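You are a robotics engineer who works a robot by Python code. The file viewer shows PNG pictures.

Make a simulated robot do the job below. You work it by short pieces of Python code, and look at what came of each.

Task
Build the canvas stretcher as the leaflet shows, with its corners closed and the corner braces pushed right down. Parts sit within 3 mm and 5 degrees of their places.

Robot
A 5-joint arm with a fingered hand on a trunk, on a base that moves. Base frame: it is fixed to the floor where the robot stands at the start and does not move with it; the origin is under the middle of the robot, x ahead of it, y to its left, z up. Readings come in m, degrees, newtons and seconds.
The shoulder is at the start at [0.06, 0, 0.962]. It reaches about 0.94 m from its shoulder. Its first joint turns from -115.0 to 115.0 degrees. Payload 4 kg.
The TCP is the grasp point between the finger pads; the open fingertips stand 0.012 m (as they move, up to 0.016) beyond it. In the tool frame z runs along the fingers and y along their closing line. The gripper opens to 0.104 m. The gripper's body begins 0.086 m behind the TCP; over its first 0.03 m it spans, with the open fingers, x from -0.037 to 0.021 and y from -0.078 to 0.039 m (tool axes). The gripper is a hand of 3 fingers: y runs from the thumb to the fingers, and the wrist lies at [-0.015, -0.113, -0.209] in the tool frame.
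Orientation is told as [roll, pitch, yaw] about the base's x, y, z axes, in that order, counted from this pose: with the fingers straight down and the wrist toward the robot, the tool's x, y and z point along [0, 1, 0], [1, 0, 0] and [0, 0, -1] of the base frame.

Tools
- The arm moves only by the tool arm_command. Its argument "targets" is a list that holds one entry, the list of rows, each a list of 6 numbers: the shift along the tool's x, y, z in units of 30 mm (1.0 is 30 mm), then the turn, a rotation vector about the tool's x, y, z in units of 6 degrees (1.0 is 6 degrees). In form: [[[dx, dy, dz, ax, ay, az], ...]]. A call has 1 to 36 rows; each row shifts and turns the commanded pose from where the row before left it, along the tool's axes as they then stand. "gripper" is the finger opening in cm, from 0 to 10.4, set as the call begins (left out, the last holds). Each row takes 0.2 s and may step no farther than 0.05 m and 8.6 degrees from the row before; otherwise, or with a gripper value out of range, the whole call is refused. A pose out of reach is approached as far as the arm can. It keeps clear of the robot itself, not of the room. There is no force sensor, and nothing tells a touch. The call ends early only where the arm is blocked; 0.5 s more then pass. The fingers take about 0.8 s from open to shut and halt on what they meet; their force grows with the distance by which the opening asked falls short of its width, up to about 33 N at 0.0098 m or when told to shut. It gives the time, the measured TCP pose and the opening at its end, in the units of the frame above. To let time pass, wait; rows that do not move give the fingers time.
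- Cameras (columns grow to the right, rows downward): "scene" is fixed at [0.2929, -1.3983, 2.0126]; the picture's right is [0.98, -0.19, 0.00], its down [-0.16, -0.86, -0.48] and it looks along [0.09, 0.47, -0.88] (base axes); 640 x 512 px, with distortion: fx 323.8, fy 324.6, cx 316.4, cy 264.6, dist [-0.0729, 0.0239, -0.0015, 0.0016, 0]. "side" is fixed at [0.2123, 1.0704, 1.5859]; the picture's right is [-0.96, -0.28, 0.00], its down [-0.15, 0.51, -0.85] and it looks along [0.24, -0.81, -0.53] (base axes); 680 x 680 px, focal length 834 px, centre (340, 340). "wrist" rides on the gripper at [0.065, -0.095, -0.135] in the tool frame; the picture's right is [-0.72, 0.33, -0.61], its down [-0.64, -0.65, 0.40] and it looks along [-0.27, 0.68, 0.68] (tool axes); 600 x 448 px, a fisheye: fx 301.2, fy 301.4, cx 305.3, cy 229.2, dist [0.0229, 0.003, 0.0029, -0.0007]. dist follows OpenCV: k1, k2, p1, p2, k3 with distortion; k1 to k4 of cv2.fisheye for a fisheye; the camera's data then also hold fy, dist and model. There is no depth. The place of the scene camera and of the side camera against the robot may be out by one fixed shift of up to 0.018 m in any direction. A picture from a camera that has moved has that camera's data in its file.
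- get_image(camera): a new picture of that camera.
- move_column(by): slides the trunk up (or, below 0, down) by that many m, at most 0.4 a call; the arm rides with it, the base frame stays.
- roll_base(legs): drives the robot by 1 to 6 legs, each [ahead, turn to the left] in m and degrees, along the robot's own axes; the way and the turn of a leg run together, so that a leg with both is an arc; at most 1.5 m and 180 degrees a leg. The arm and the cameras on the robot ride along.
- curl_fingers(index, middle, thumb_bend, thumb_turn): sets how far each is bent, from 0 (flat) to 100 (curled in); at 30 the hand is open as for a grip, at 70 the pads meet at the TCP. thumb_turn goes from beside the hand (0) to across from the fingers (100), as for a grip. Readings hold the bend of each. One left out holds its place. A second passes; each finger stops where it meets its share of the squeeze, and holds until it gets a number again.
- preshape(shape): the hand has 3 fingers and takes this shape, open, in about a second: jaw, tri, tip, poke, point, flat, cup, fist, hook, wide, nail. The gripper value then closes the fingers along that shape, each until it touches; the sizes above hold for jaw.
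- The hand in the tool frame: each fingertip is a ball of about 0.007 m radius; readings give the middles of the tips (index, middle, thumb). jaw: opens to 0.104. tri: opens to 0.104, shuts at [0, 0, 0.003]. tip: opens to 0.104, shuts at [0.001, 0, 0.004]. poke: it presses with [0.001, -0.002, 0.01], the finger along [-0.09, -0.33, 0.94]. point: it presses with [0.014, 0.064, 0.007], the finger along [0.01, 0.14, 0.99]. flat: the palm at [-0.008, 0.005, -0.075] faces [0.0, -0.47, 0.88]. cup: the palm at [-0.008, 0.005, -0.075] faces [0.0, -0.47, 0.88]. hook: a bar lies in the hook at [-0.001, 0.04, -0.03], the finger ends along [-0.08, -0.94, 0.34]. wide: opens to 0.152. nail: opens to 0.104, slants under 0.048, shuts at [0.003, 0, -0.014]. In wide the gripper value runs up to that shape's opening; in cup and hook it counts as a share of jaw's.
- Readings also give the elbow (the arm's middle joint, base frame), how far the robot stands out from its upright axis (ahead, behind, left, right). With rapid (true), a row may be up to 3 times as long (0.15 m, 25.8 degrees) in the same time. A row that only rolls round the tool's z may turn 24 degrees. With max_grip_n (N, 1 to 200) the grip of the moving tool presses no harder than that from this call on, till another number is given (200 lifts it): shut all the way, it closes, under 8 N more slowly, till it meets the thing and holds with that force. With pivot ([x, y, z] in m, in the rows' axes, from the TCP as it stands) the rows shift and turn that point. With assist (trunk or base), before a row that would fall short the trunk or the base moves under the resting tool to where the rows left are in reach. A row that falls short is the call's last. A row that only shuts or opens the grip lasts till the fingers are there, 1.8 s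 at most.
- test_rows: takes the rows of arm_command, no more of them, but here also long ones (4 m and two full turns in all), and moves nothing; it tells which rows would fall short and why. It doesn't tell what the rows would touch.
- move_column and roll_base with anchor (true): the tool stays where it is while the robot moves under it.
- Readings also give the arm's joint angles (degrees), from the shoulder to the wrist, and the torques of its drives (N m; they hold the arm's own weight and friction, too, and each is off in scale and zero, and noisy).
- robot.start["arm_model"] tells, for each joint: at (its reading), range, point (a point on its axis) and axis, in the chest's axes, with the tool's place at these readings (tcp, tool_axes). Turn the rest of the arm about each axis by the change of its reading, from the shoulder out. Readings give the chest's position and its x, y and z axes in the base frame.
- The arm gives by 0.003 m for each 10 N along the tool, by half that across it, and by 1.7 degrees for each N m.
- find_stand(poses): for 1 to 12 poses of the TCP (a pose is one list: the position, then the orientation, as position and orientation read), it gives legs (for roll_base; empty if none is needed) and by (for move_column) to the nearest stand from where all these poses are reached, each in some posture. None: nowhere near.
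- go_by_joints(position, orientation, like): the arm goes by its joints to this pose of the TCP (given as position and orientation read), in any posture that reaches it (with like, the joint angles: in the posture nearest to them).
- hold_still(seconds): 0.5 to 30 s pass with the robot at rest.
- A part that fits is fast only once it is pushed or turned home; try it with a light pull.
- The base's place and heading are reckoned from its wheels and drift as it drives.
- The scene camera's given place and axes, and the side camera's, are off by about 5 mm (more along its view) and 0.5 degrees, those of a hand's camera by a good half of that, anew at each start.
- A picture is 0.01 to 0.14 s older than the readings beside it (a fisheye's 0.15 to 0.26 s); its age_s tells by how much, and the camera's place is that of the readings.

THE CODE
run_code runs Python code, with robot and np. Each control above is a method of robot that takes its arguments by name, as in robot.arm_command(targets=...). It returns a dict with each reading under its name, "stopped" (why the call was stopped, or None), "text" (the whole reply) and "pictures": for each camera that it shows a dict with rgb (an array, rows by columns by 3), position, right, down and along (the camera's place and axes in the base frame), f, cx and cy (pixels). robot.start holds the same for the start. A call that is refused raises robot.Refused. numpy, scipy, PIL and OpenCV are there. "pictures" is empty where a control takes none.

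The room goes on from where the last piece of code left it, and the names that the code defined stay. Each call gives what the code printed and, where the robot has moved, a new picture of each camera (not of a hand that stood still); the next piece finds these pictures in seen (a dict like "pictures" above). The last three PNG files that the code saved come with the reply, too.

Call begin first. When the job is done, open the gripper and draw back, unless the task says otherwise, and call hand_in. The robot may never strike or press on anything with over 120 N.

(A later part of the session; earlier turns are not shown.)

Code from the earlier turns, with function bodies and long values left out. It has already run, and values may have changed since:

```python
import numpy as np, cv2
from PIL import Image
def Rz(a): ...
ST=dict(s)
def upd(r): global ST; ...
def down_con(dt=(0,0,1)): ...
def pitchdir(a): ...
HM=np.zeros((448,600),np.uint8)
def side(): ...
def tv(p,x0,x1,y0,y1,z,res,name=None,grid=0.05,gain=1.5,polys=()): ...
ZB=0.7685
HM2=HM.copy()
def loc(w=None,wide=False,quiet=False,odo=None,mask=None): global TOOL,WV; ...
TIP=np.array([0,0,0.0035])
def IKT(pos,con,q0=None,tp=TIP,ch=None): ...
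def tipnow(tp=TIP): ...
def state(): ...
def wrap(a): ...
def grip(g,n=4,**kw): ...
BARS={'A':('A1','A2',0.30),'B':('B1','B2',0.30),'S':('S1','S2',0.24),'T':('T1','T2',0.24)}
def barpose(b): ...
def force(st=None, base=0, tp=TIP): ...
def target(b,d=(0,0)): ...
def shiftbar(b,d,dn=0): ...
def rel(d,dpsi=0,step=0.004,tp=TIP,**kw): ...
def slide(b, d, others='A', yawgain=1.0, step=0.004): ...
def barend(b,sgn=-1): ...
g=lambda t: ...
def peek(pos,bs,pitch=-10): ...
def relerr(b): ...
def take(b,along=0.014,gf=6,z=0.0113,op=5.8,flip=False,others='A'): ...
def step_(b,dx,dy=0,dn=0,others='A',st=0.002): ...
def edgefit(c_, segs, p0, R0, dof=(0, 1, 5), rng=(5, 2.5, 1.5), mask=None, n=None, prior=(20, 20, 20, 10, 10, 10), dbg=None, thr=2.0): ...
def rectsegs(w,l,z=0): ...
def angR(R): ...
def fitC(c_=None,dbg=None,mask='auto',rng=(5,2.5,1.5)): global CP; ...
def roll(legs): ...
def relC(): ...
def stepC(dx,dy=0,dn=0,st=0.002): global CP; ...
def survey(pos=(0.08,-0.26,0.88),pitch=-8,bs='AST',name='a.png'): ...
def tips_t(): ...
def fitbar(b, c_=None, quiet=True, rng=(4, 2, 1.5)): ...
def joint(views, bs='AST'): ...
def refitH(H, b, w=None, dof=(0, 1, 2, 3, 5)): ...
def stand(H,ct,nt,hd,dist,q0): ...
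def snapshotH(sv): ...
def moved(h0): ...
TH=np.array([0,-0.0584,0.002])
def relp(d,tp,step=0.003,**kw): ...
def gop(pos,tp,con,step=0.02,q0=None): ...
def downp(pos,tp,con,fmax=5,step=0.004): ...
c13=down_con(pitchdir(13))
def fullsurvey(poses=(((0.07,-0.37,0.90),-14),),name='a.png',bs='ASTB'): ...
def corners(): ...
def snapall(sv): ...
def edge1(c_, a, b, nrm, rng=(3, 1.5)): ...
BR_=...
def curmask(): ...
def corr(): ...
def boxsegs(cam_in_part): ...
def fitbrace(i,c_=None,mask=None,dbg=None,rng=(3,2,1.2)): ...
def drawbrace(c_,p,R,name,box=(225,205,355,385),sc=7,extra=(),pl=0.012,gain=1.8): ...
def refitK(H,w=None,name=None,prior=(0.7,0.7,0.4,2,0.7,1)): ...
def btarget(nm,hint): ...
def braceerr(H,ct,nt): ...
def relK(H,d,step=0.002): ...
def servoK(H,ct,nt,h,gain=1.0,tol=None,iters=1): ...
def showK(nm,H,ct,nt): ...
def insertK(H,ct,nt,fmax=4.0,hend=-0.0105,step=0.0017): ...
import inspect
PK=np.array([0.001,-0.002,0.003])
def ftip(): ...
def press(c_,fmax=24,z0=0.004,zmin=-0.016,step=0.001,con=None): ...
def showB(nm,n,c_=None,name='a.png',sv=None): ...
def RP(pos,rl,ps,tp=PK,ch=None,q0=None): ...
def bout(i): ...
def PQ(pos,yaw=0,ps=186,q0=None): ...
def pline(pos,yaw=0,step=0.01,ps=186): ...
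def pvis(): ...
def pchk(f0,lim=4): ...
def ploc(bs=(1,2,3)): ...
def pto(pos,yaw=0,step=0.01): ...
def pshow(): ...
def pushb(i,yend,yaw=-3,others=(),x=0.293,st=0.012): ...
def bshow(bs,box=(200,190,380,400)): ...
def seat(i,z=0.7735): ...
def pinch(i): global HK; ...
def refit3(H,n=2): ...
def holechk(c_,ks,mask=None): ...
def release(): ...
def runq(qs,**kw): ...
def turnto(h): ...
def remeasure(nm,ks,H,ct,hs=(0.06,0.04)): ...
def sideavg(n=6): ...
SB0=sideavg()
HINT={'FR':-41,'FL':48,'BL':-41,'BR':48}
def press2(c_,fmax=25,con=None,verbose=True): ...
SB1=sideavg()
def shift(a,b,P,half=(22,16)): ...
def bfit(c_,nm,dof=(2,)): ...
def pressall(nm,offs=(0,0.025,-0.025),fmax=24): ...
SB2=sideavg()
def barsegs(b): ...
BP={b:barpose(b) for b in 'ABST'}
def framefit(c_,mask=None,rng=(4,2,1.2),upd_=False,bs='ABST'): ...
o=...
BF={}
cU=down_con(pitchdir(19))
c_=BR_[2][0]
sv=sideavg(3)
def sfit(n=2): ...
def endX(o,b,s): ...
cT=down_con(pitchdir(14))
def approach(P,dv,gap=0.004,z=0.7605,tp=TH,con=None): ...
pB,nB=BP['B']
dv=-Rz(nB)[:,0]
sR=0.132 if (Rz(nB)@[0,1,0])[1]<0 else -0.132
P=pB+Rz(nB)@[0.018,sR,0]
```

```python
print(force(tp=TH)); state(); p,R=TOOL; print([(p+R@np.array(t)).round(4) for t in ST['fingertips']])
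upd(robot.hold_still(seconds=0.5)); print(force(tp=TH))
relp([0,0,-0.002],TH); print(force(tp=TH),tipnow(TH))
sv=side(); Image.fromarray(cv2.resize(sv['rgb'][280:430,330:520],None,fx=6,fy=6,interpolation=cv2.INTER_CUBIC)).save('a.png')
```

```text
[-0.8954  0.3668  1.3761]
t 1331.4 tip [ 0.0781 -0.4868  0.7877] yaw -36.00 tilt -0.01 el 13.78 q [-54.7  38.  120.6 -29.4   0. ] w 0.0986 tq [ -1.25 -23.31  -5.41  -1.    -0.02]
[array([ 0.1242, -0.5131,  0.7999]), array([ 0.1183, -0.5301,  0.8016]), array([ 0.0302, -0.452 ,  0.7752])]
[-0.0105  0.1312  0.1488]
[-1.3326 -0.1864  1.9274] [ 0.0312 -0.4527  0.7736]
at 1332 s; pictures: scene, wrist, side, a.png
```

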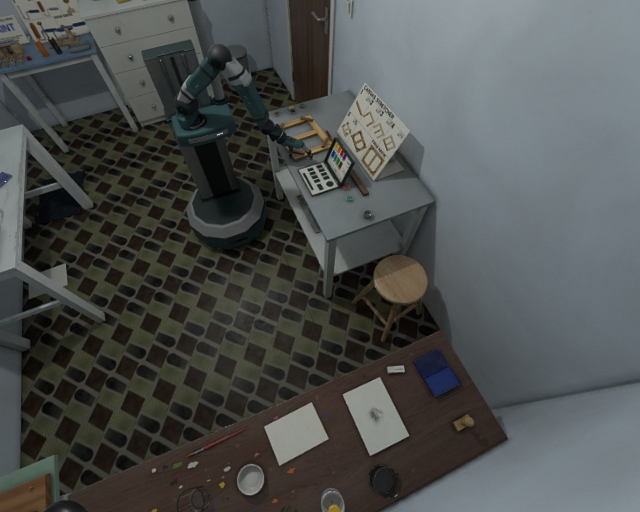

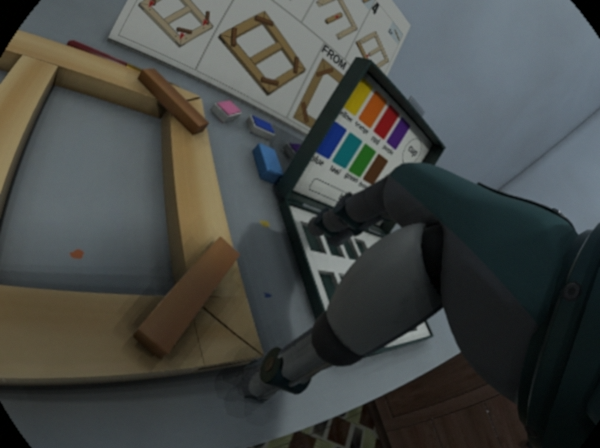

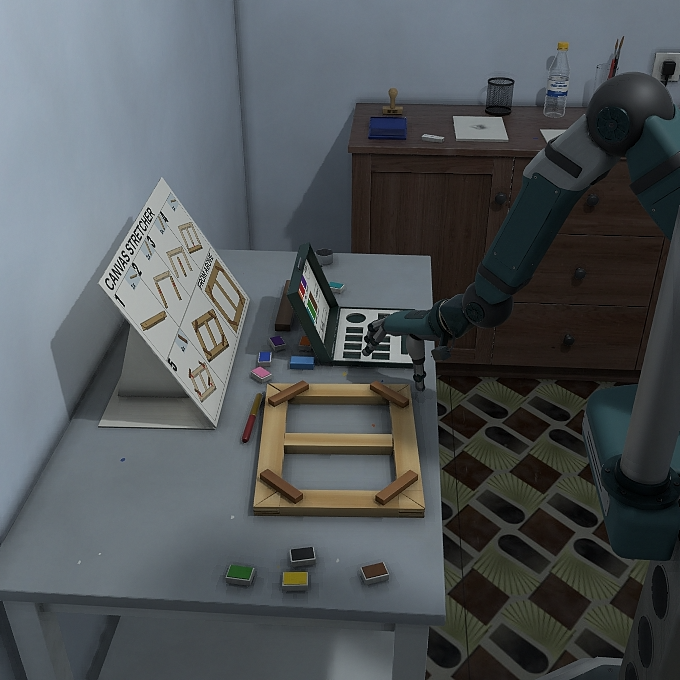

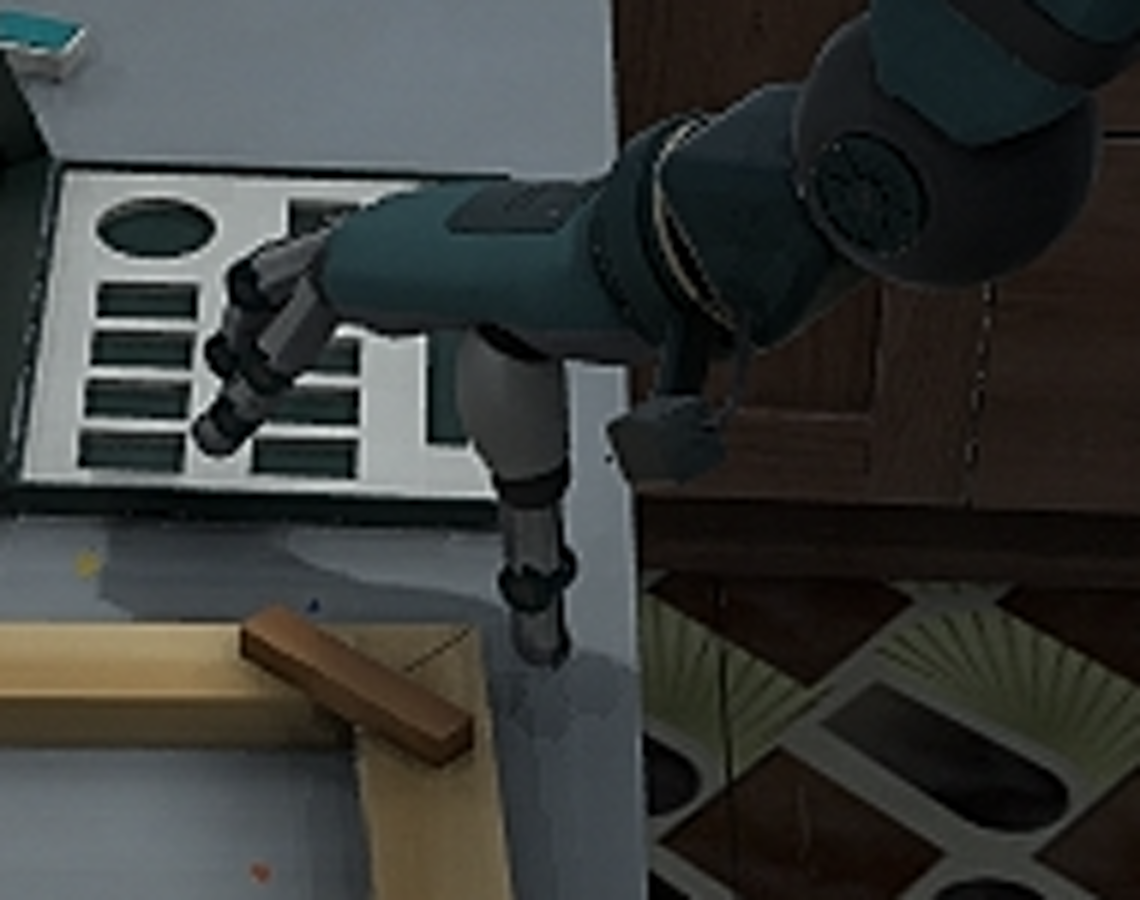

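```python
def approach(P,dv,gap=0.004,z=0.7610,tp=TH,con=None,high=True):
    con=con or cT; S0=np.r_[P[:2]-dv[:2]*(0.008+gap),z]
    if high: runq([IKT(S0+[0,0,0.07],con,None,tp)]); gop(S0+[0,0,0.025],tp,con)
    loc(quiet=True); p,R=TOOL; cr=p+R@tp-tipnow(tp)
    for h in (0.012,0.006,0):
        gop(S0-cr+[0,0,h],tp,con,0.005); f=force(tp=tp)
        assert np.linalg.norm(f)<5,f
    loc(quiet=True); p,R=TOOL; print('thumb',(p+R@tp).round(4),'want',S0.round(4))
def thumbgap(P,dv,tp=TH):
    p,R=TOOL; return ((P-(p+R@tp))[:2]@dv[:2])*1e3
approach(P,dv,high=False); o0=sfit(); print(thumbgap(P,dv))
def pushstep(dv,d,tp=TH):
    relp(dv*d,tp,0.001); loc(quiet=True); print('thumb-face %.1f'%thumbgap(P,dv,tp),'F',force(tp=tp).round(1),end=' '); return sfit()
o=pushstep(dv,(thumbgap(P,dv)-9)*1e-3)
for k in range(6):
    o=pushstep(dv,0.001); mB=(endX(o,'B',sR)-endX(o0,'B',sR))@dv*1e3; mA=(endX(o,'A',-0.132)-endX(o0,'A',-0.132))@dv*1e3; print('   moved B %.2f A %.2f'%(mB,mA))
    if mA>0.4 or mB>2.6: break
```

```text
thumb [ 0.0343 -0.4509  0.7598] want [ 0.0338 -0.4517  0.761 ]
width L 240.87 R 242.50 | length back 299.29 front 301.59 | yaw A 4.79, rel B -0.35 S -1.44 T -0.79 [(0.19, 150), (0.19, 151), (0.19, 119), (0.21, 116)]
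11.399297575918652
thumb-face 9.3 F [-0.1  0.1  0.9] width L 240.86 R 242.52 | length back 299.36 front 301.56 | yaw A 4.79, rel B -0.36 S -1.44 T -0.82 [(0.19, 150), (0.17, 156), (0.18, 119), (0.21, 115)]
thumb-face 8.0 F [0.3 0.5 0.6] width L 240.86 R 242.55 | length back 299.22 front 301.60 | yaw A 4.78, rel B -0.37 S -1.44 T -0.77 [(0.19, 150), (0.18, 154), (0.18, 119), (0.21, 114)]
   moved B -0.05 A -0.00
thumb-face 7.1 F [-0.9  0.3  1.3] width L 240.93 R 242.34 | length back 299.22 front 301.61 | yaw A 4.78, rel B -0.30 S -1.44 T -0.77 [(0.19, 150), (0.2, 152), (0.18, 119), (0.21, 114)]
   moved B 0.16 A -0.00
thumb-face 6.1 F [-0.5  0.1 -0. ] width L 241.28 R 241.33 | length back 298.93 front 301.69 | yaw A 4.78, rel B -0.01 S -1.44 T -0.66 [(0.19, 150), (0.19, 152), (0.18, 119), (0.21, 115)]
   moved B 1.15 A -0.00
thumb-face 4.6 F [-0.7 -0.   0.5] width L 241.50 R 240.14 | length back 298.98 front 301.62 | yaw A 4.78, rel B 0.29 S -1.44 T -0.69 [(0.19, 150), (0.17, 148), (0.18, 119), (0.21, 114)]
   moved B 2.32 A -0.00
thumb-face 3.7 F [-1.2  0.2  0.6] width L 241.68 R 239.77 | length back 299.52 front 301.51 | yaw A 4.82, rel B 0.41 S -1.48 T -0.92 [(0.19, 151), (0.17, 147), (0.18, 119), (0.21, 116)]
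   moved B 2.82 A 0.15
at 1344 s; pictures: scene, wrist, side
```

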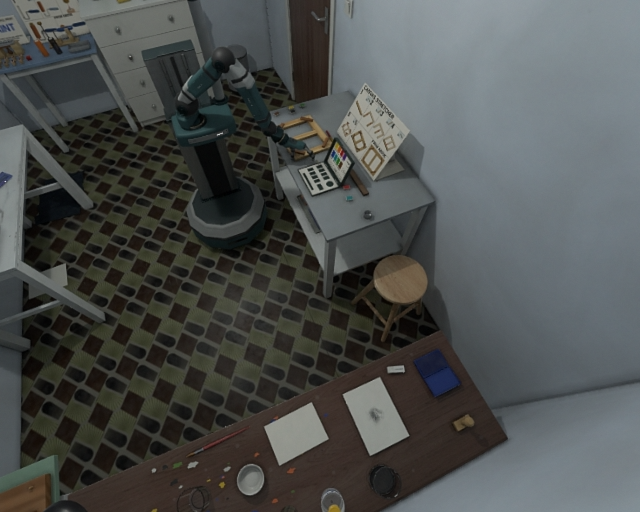

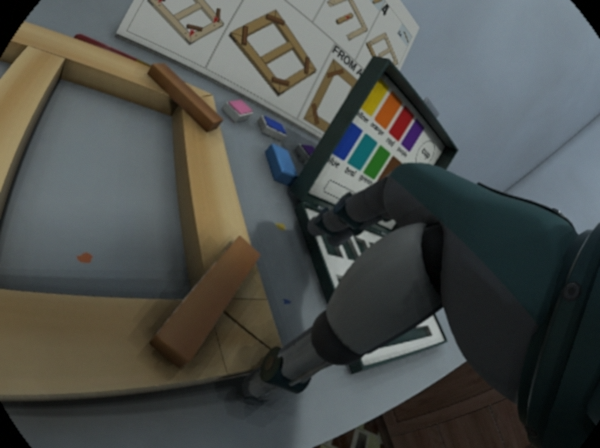

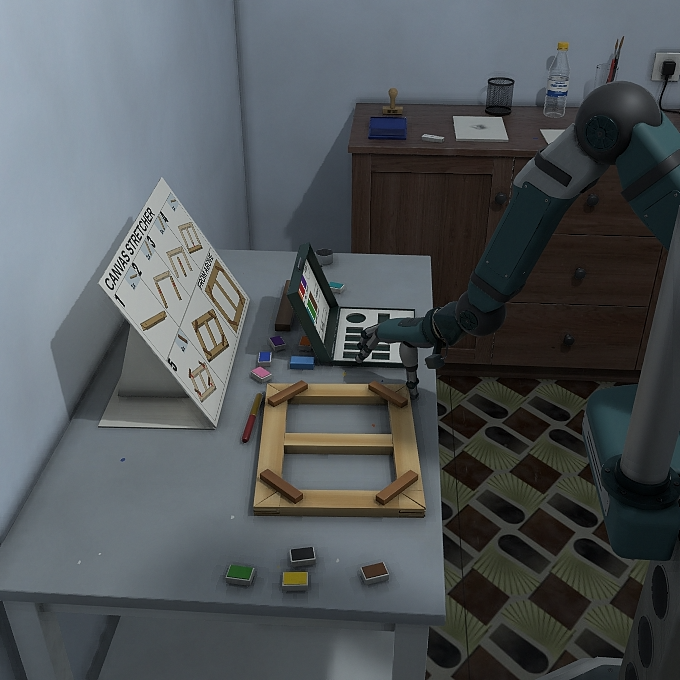

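```python
relp(-dv*0.006,TH); relp([0,0,0.06],TH,0.015)
o1=sfit(3); 
for b in 'ABST': BP[b]=o1[b][:2]
pB,nB=BP['B']; dv=Rz(3.5)[:,0]; P=pB+Rz(nB)@[0.018,-sR,0]; print(P)
print(IKT(np.r_[P[:2]-dv[:2]*0.013,0.761],cT,None,TH))
gop([0.02,-0.32,0.84],TH,cT)
approach(P,dv,z=0.7615); print(thumbgap(P,dv)); o0=sfit()
o=pushstep(dv,(thumbgap(P,dv)-7.5)*1e-3)
for k in range(4):
    o=pushstep(dv,0.0012); print('   moved A left %.2f right %.2f'%tuple((endX(o,'A',s)-endX(o1,'A',s))@dv*1e3 for s in(0.132,-0.132)))
```

```text
width L 241.64 R 239.78 | length back 300.26 front 301.22 | yaw A 4.91, rel B 0.40 S -1.56 T -1.29 [(0.18, 154), (0.18, 150), (0.18, 119), (0.15, 115)]
[ 0.024  -0.1879  0.7685]
[-85.5093  33.6133 140.3602 -44.9926  -0.0035]
thumb [ 0.012  -0.1887  0.762 ] want [ 0.012  -0.1887  0.7615]
11.976883489183555
width L 241.73 R 239.88 | length back 300.21 front 301.71 | yaw A 4.91, rel B 0.40 S -1.70 T -1.28 [(0.18, 155), (0.2, 119), (0.16, 112), (0.16, 113)]
thumb-face 7.3 F [-0.8  0.2  1.7] width L 241.81 R 239.71 | length back 300.24 front 301.77 | yaw A 4.91, rel B 0.46 S -1.71 T -1.28 [(0.18, 155), (0.22, 94), (0.17, 112), (0.16, 113)]
thumb-face 6.3 F [-1.2  0.1  2.9] width L 241.88 R 239.83 | length back 300.19 front 301.73 | yaw A 4.91, rel B 0.44 S -1.71 T -1.28 [(0.18, 155), (0.17, 94), (0.16, 113), (0.15, 113)]
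   moved A left 0.02 right 0.01
thumb-face 6.3 F [-1.5 -0.6  3.3] width L 241.84 R 239.81 | length back 300.20 front 301.65 | yaw A 4.91, rel B 0.44 S -1.69 T -1.28 [(0.18, 155), (0.17, 97), (0.16, 113), (0.16, 113)]
   moved A left 0.01 right 0.01
thumb-face 4.0 F [-1.1 -1.   2.2] width L 240.11 R 240.51 | length back 300.39 front 301.59 | yaw A 4.90, rel B -0.09 S -1.61 T -1.28 [(0.18, 155), (0.22, 90), (0.14, 112), (0.17, 112)]
   moved A left 0.05 right -0.00
thumb-face 3.2 F [-2.1 -0.1  3.5] width L 239.91 R 240.64 | length back 300.67 front 300.70 | yaw A 4.88, rel B -0.16 S -1.27 T -1.26 [(0.19, 154), (0.23, 85), (0.17, 114), (0.17, 112)]
   moved A left 0.15 right 0.01
at 1363 s; pictures: scene, wrist, side
```

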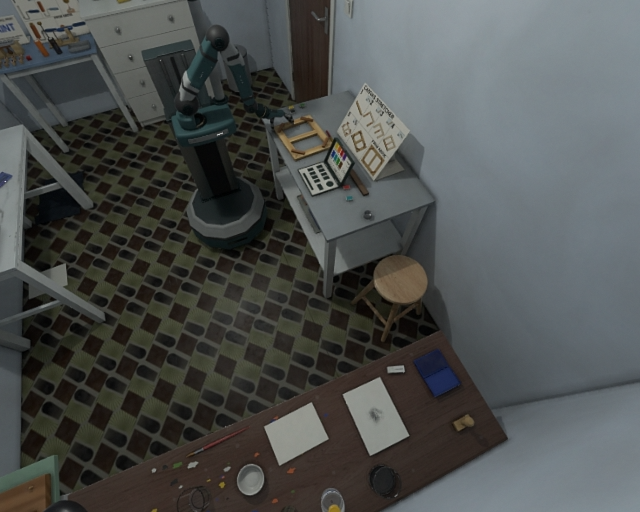

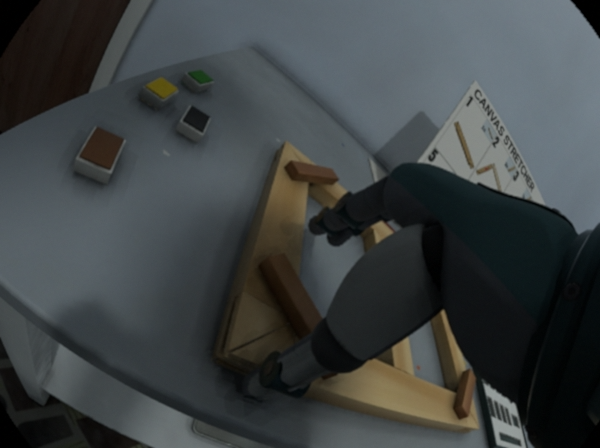

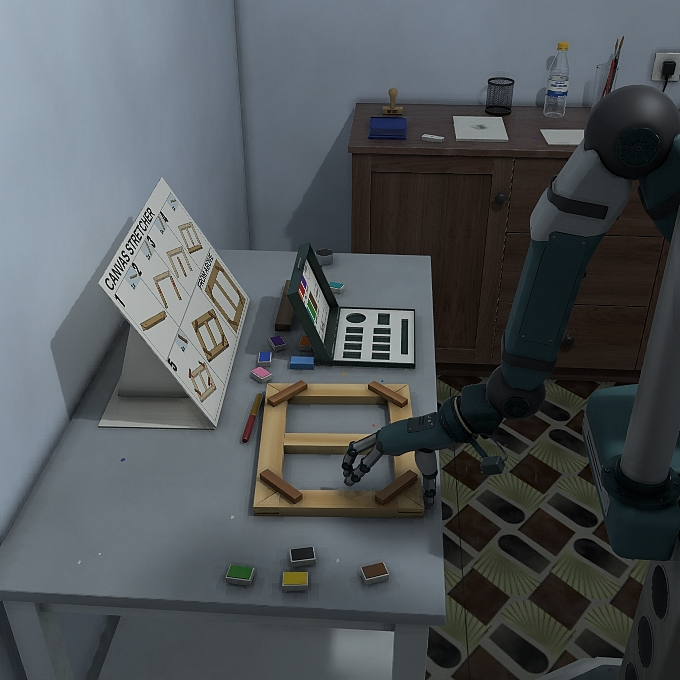

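```python
def rack(o):
    y=lambda b:wrap(o[b][1]-o['A'][1]+45)%90-45
    return (y('S')+y('T'))/2
for b in 'ABST': BP[b]=o[b][:2]
for k in range(8):
    o=pushstep(dv,0.001); print('   rack %.2f moved A left %.2f right %.2f'%((rack(o),)+tuple((endX(o,'A',s)-endX(o1,'A',s))@dv*1e3 for s in(0.132,-0.132))))
    for b in 'ABST': BP[b]=o[b][:2]
    if rack(o)>-0.25 or np.linalg.norm(force(tp=TH))>9: break
```

```text
thumb-face 1.9 F [-2.3 -0.4  3.2] width L 246.06 R 239.22 | length back 300.85 front 300.17 | yaw A 3.58, rel B 1.49 S 0.22 T 0.04 [(0.17, 155), (0.5, 61), (0.16, 119), (0.17, 113)]
   rack 0.13 moved A left 5.53 right -0.61
at 1367 s; pictures: scene, wrist, side
```

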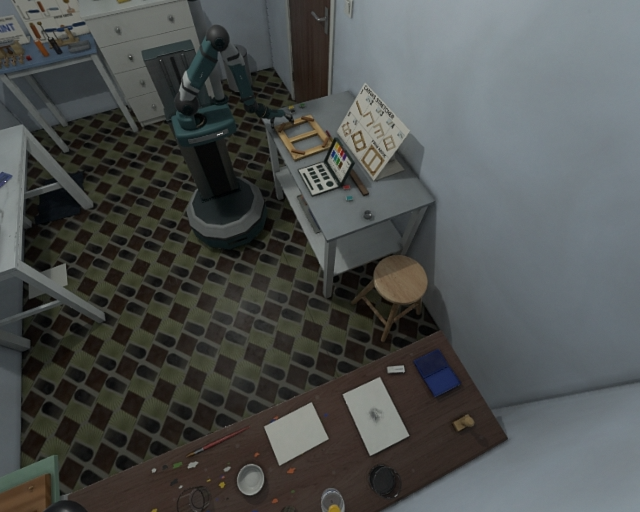

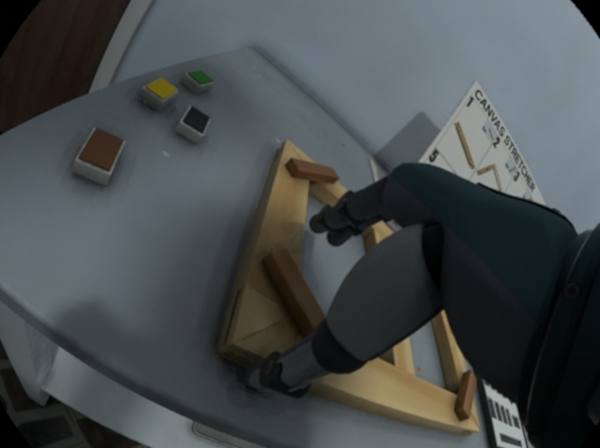

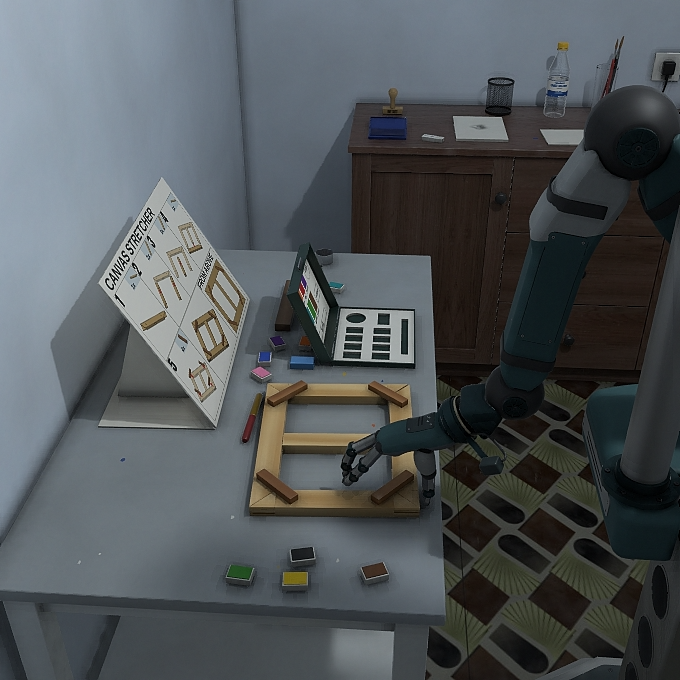

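```python
relp(-dv*0.010,TH); relp([0,0,0.06],TH,0.015)
pB,nB=BP['B']; pA,nA=BP['A']; BP['B']=(pA-Rz(nA)[:,0]*0.204,nA-180)
runq([IKT([0.09,-0.37,0.91],down_con(pitchdir(-14)))]); loc()
framefit(WV,HM,rng=(4,2,1.2),upd_=True); V1=WV
tv(WV,0.0,0.32,-0.50,-0.12,ZB,0.0003,'a.png',grid=0)
SB3=sideavg(4); framefit(SB3,rng=(2,1.5,1.2))
A=SB0['rgb'][370:525,240:435]; B=SB3['rgb'][370:525,240:435]
Image.fromarray(np.clip(cv2.resize(np.hstack([A,B]),None,fx=4.5,fy=4.5,interpolation=cv2.INTER_CUBIC)*1.3,0,255).astype(np.uint8)).save('b.png')
```

```text
loc n 4 res {} corr [-0.69 -0.1   0.4   0.    0.01  0.09 -0.69 -0.1   0.  ] tool [ 0.094  -0.3707  0.9116] [  0.04  13.81 -24.5 ]
width L 239.25 R 241.47 | length back 300.57 front 300.13 | yaw A 3.58, rel B -0.48 S 0.03 T -0.09 [(0.12, 164), (0.16, 141), (0.06, 119), (0.15, 97)]
width L 239.31 R 241.74 | length back 299.75 front 300.52 | yaw A 3.60, rel B -0.53 S 0.22 T 0.44 [(0.18, 155), (0.17, 163), (0.15, 119), (0.21, 116)]
at 1373 s; pictures: scene, wrist, side, a.png, b.png
```

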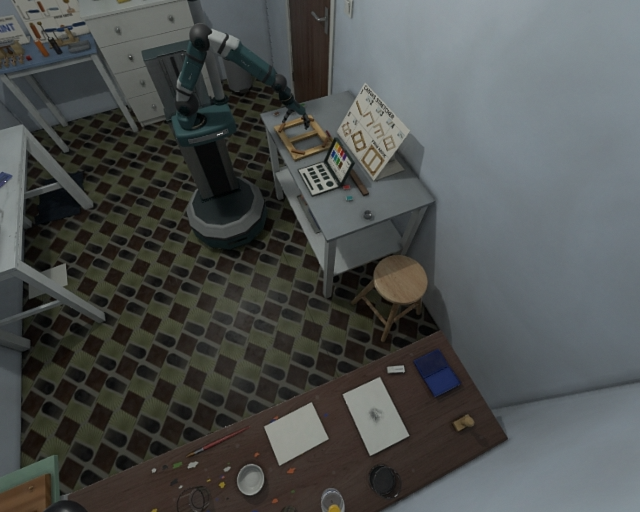

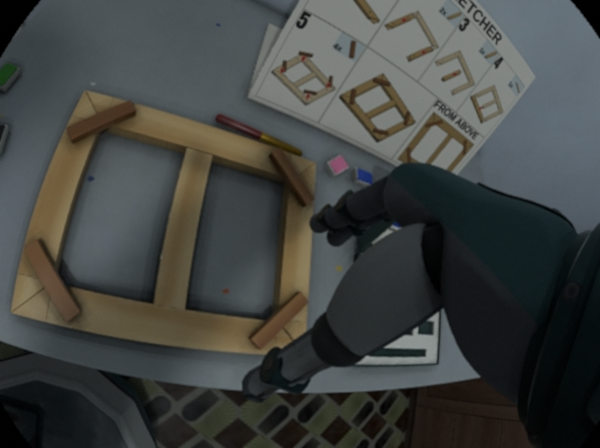

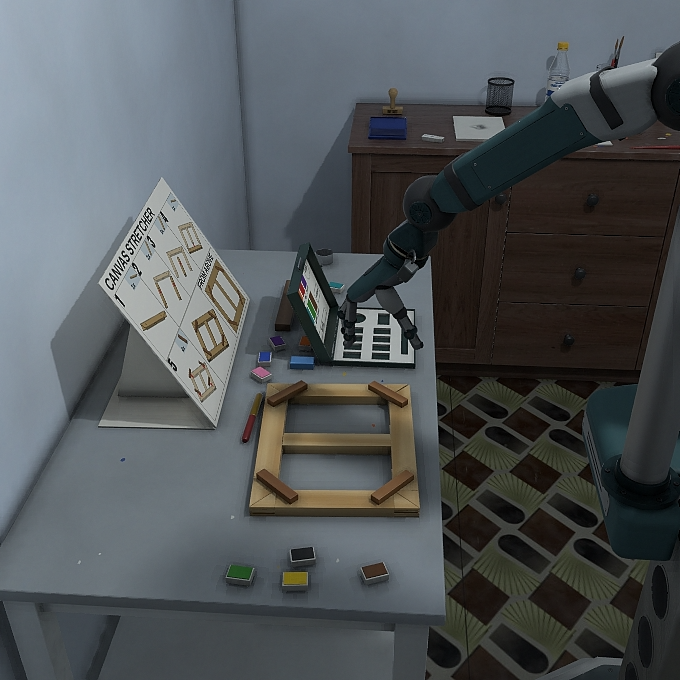

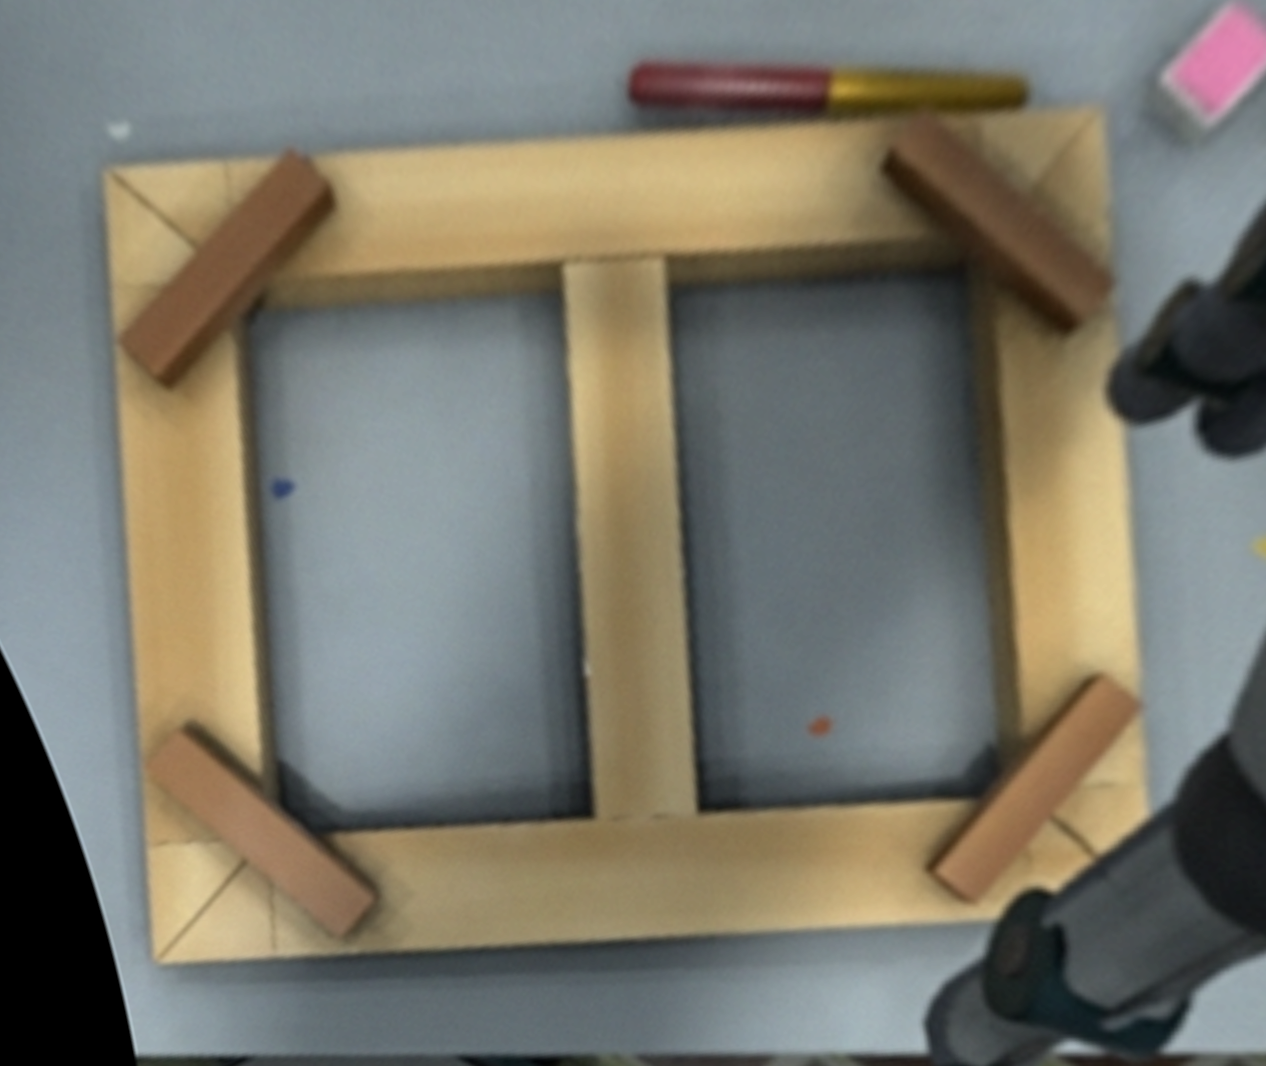

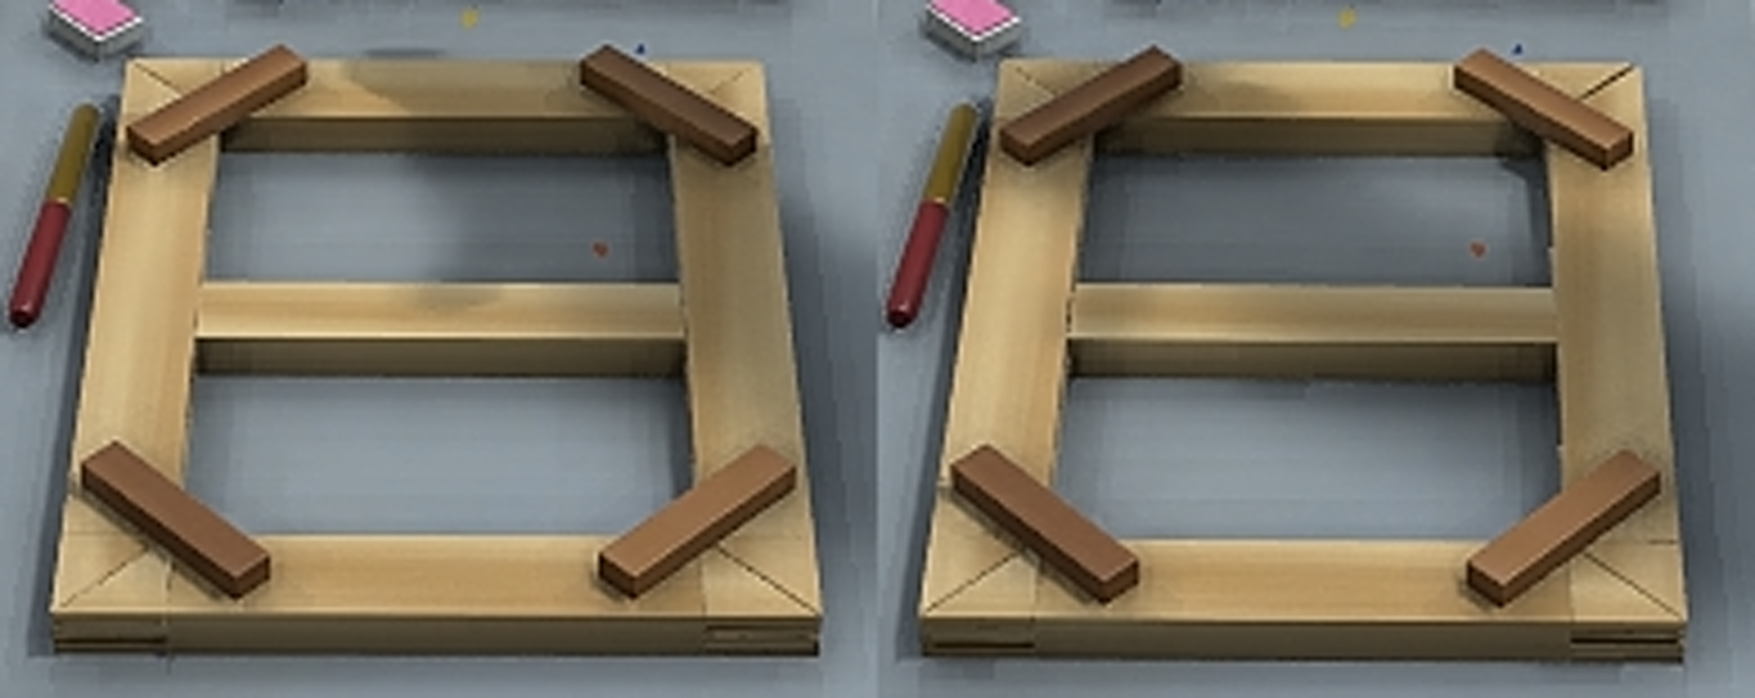

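```python
def widths(o):
    d=lambda s:-(endX(o,'A',s)-o['B'][0])@Rz(o['B'][1])[:,0]*1e3+36
    return d(0.132),d(-0.132)
pB,nB=BP['B']; dv=Rz(3.5)[:,0]; P=pB+Rz(nB)@[0.018,sR-0.01*np.sign(sR),0]; print(P)
approach(P,dv,z=0.7615); print(thumbgap(P,dv),ST['fingertips'][2]); o0=sfit()
o=pushstep(dv,(thumbgap(P,dv)-8.2)*1e-3)
for k in range(8):
    if widths(o)[1]<240.65: break
    o=pushstep(dv,0.0005); print('    thumb',ST['fingertips'][2])
```

```text
[ 0.0458 -0.4397  0.7685]
thumb [ 0.0335 -0.4398  0.7614] want [ 0.0338 -0.4404  0.7615]
12.24175081064508 [-0.0005, -0.0587, 0.002]
width L 239.39 R 241.60 | length back 300.90 front 300.04 | yaw A 3.59, rel B -0.48 S 0.23 T -0.01 [(0.17, 155), (0.17, 156), (0.15, 119), (0.16, 114)]
thumb-face 8.1 F [-0.3  0.2  1. ] width L 239.64 R 241.15 | length back 300.91 front 299.97 | yaw A 3.58, rel B -0.33 S 0.23 T -0.03 [(0.17, 157), (0.19, 162), (0.15, 119), (0.16, 114)]
thumb-face 7.3 F [-1.3  0.8  2.2] width L 239.63 R 241.15 | length back 300.91 front 300.00 | yaw A 3.58, rel B -0.33 S 0.24 T -0.02 [(0.18, 156), (0.19, 156), (0.15, 119), (0.16, 113)]
    thumb [-0.0005, -0.0587, 0.002]
thumb-face 6.9 F [-0.5  0.   0.8] width L 239.96 R 240.79 | length back 300.90 front 300.02 | yaw A 3.58, rel B -0.18 S 0.23 T -0.01 [(0.18, 156), (0.19, 154), (0.15, 119), (0.14, 115)]
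    thumb [-0.0005, -0.0587, 0.002]
thumb-face 6.1 F [-1.1  0.5  1.2] width L 240.51 R 240.08 | length back 300.88 front 300.05 | yaw A 3.58, rel B 0.09 S 0.24 T 0.00 [(0.17, 156), (0.21, 152), (0.15, 119), (0.13, 114)]
    thumb [-0.0005, -0.0587, 0.002]
at 1384 s; pictures: scene, wrist, side
```

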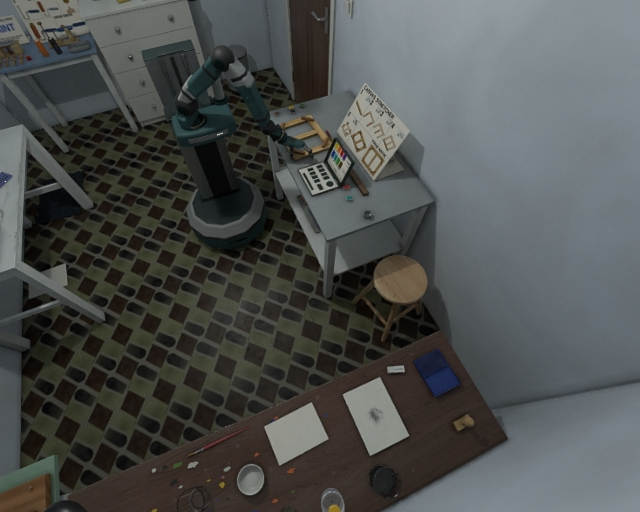

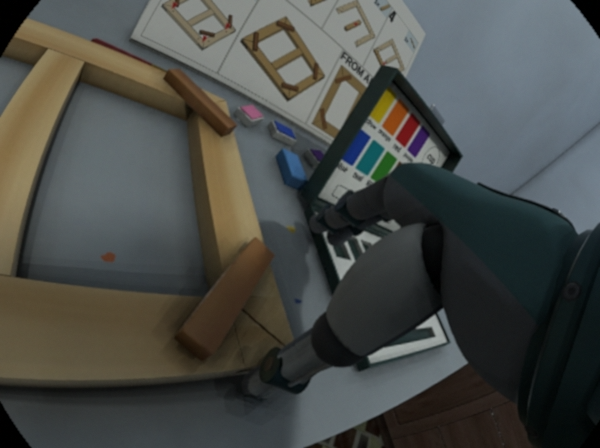

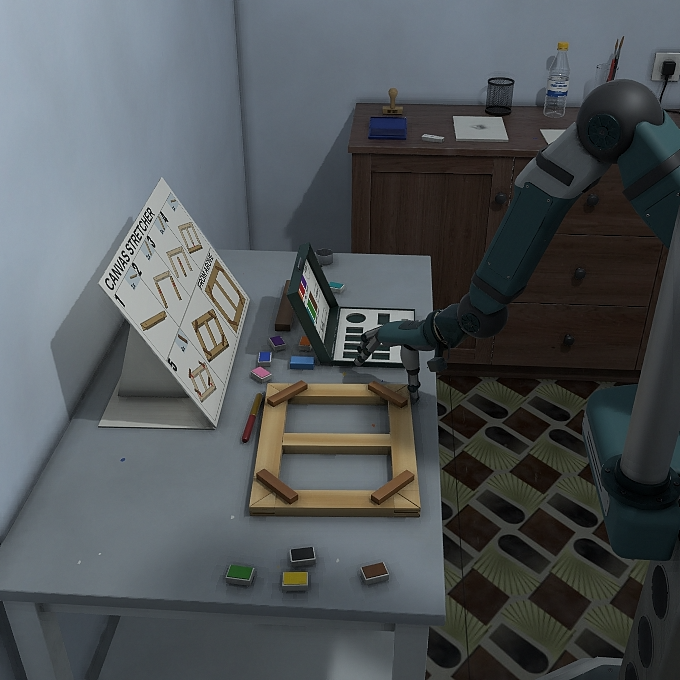

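```python
relp(-dv*0.008,TH); relp([0,0,0.07],TH,0.015)
for b in 'ABST': BP[b]=o[b][:2]
VS=[]
for pos,pi in(([0.09,-0.42,0.90],-14),([0.12,-0.28,0.90],-14),([0.26,-0.27,0.88],-14),([0.24,-0.44,0.90],-14),([0.10,-0.25,0.85],10),([0.13,-0.43,0.85],10)):
    if len(VS) in(3,4): gop([0.17,-0.35,0.93],TIP,down_con(pitchdir(-14)),0.03)
    runq([IKT(pos,down_con(pitchdir(pi)))]); VS.append(loc(quiet=True))
for v in VS[:2]: framefit(v,HM,rng=(2.5,1.5,1.2))
framefit(VS[0],HM,rng=(2.5,1.5,1.2),upd_=True)
tv(VS[0],0.0,0.32,-0.50,-0.12,ZB,0.0003,'a.png',grid=0)
def cornerview(v,c,h=0.055): return tv(v,c[0]-h,c[0]+h,c[1]-h,c[1]+h,ZB,0.00018,None,grid=0)
T_=[cornerview(VS[2],(0.24,-0.19))[:610,:610],cornerview(VS[3],(0.25,-0.425))[:610,:610],cornerview(VS[1],(0.065,-0.20))[:610,:610],cornerview(VS[0],(0.08,-0.435))[:610,:610]]
Image.fromarray(np.vstack([np.hstack(T_[:2]),np.hstack(T_[2:])])).save('b.png')
```

```text
width L 240.29 R 240.38 | length back 300.45 front 300.66 | yaw A 3.62, rel B -0.02 S 0.00 T 0.06 [(0.11, 164), (0.2, 144), (0.05, 61), (0.13, 116)]
width L 240.09 R 240.60 | length back 297.62 front 300.56 | yaw A 3.66, rel B -0.11 S -0.03 T 0.80 [(0.09, 110), (0.17, 104), (0.08, 119), (0.1, 22)]
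width L 240.29 R 240.38 | length back 300.45 front 300.66 | yaw A 3.62, rel B -0.02 S 0.00 T 0.06 [(0.11, 164), (0.2, 144), (0.05, 61), (0.13, 116)]
at 1401 s; pictures: scene, wrist, side, a.png, b.png
```

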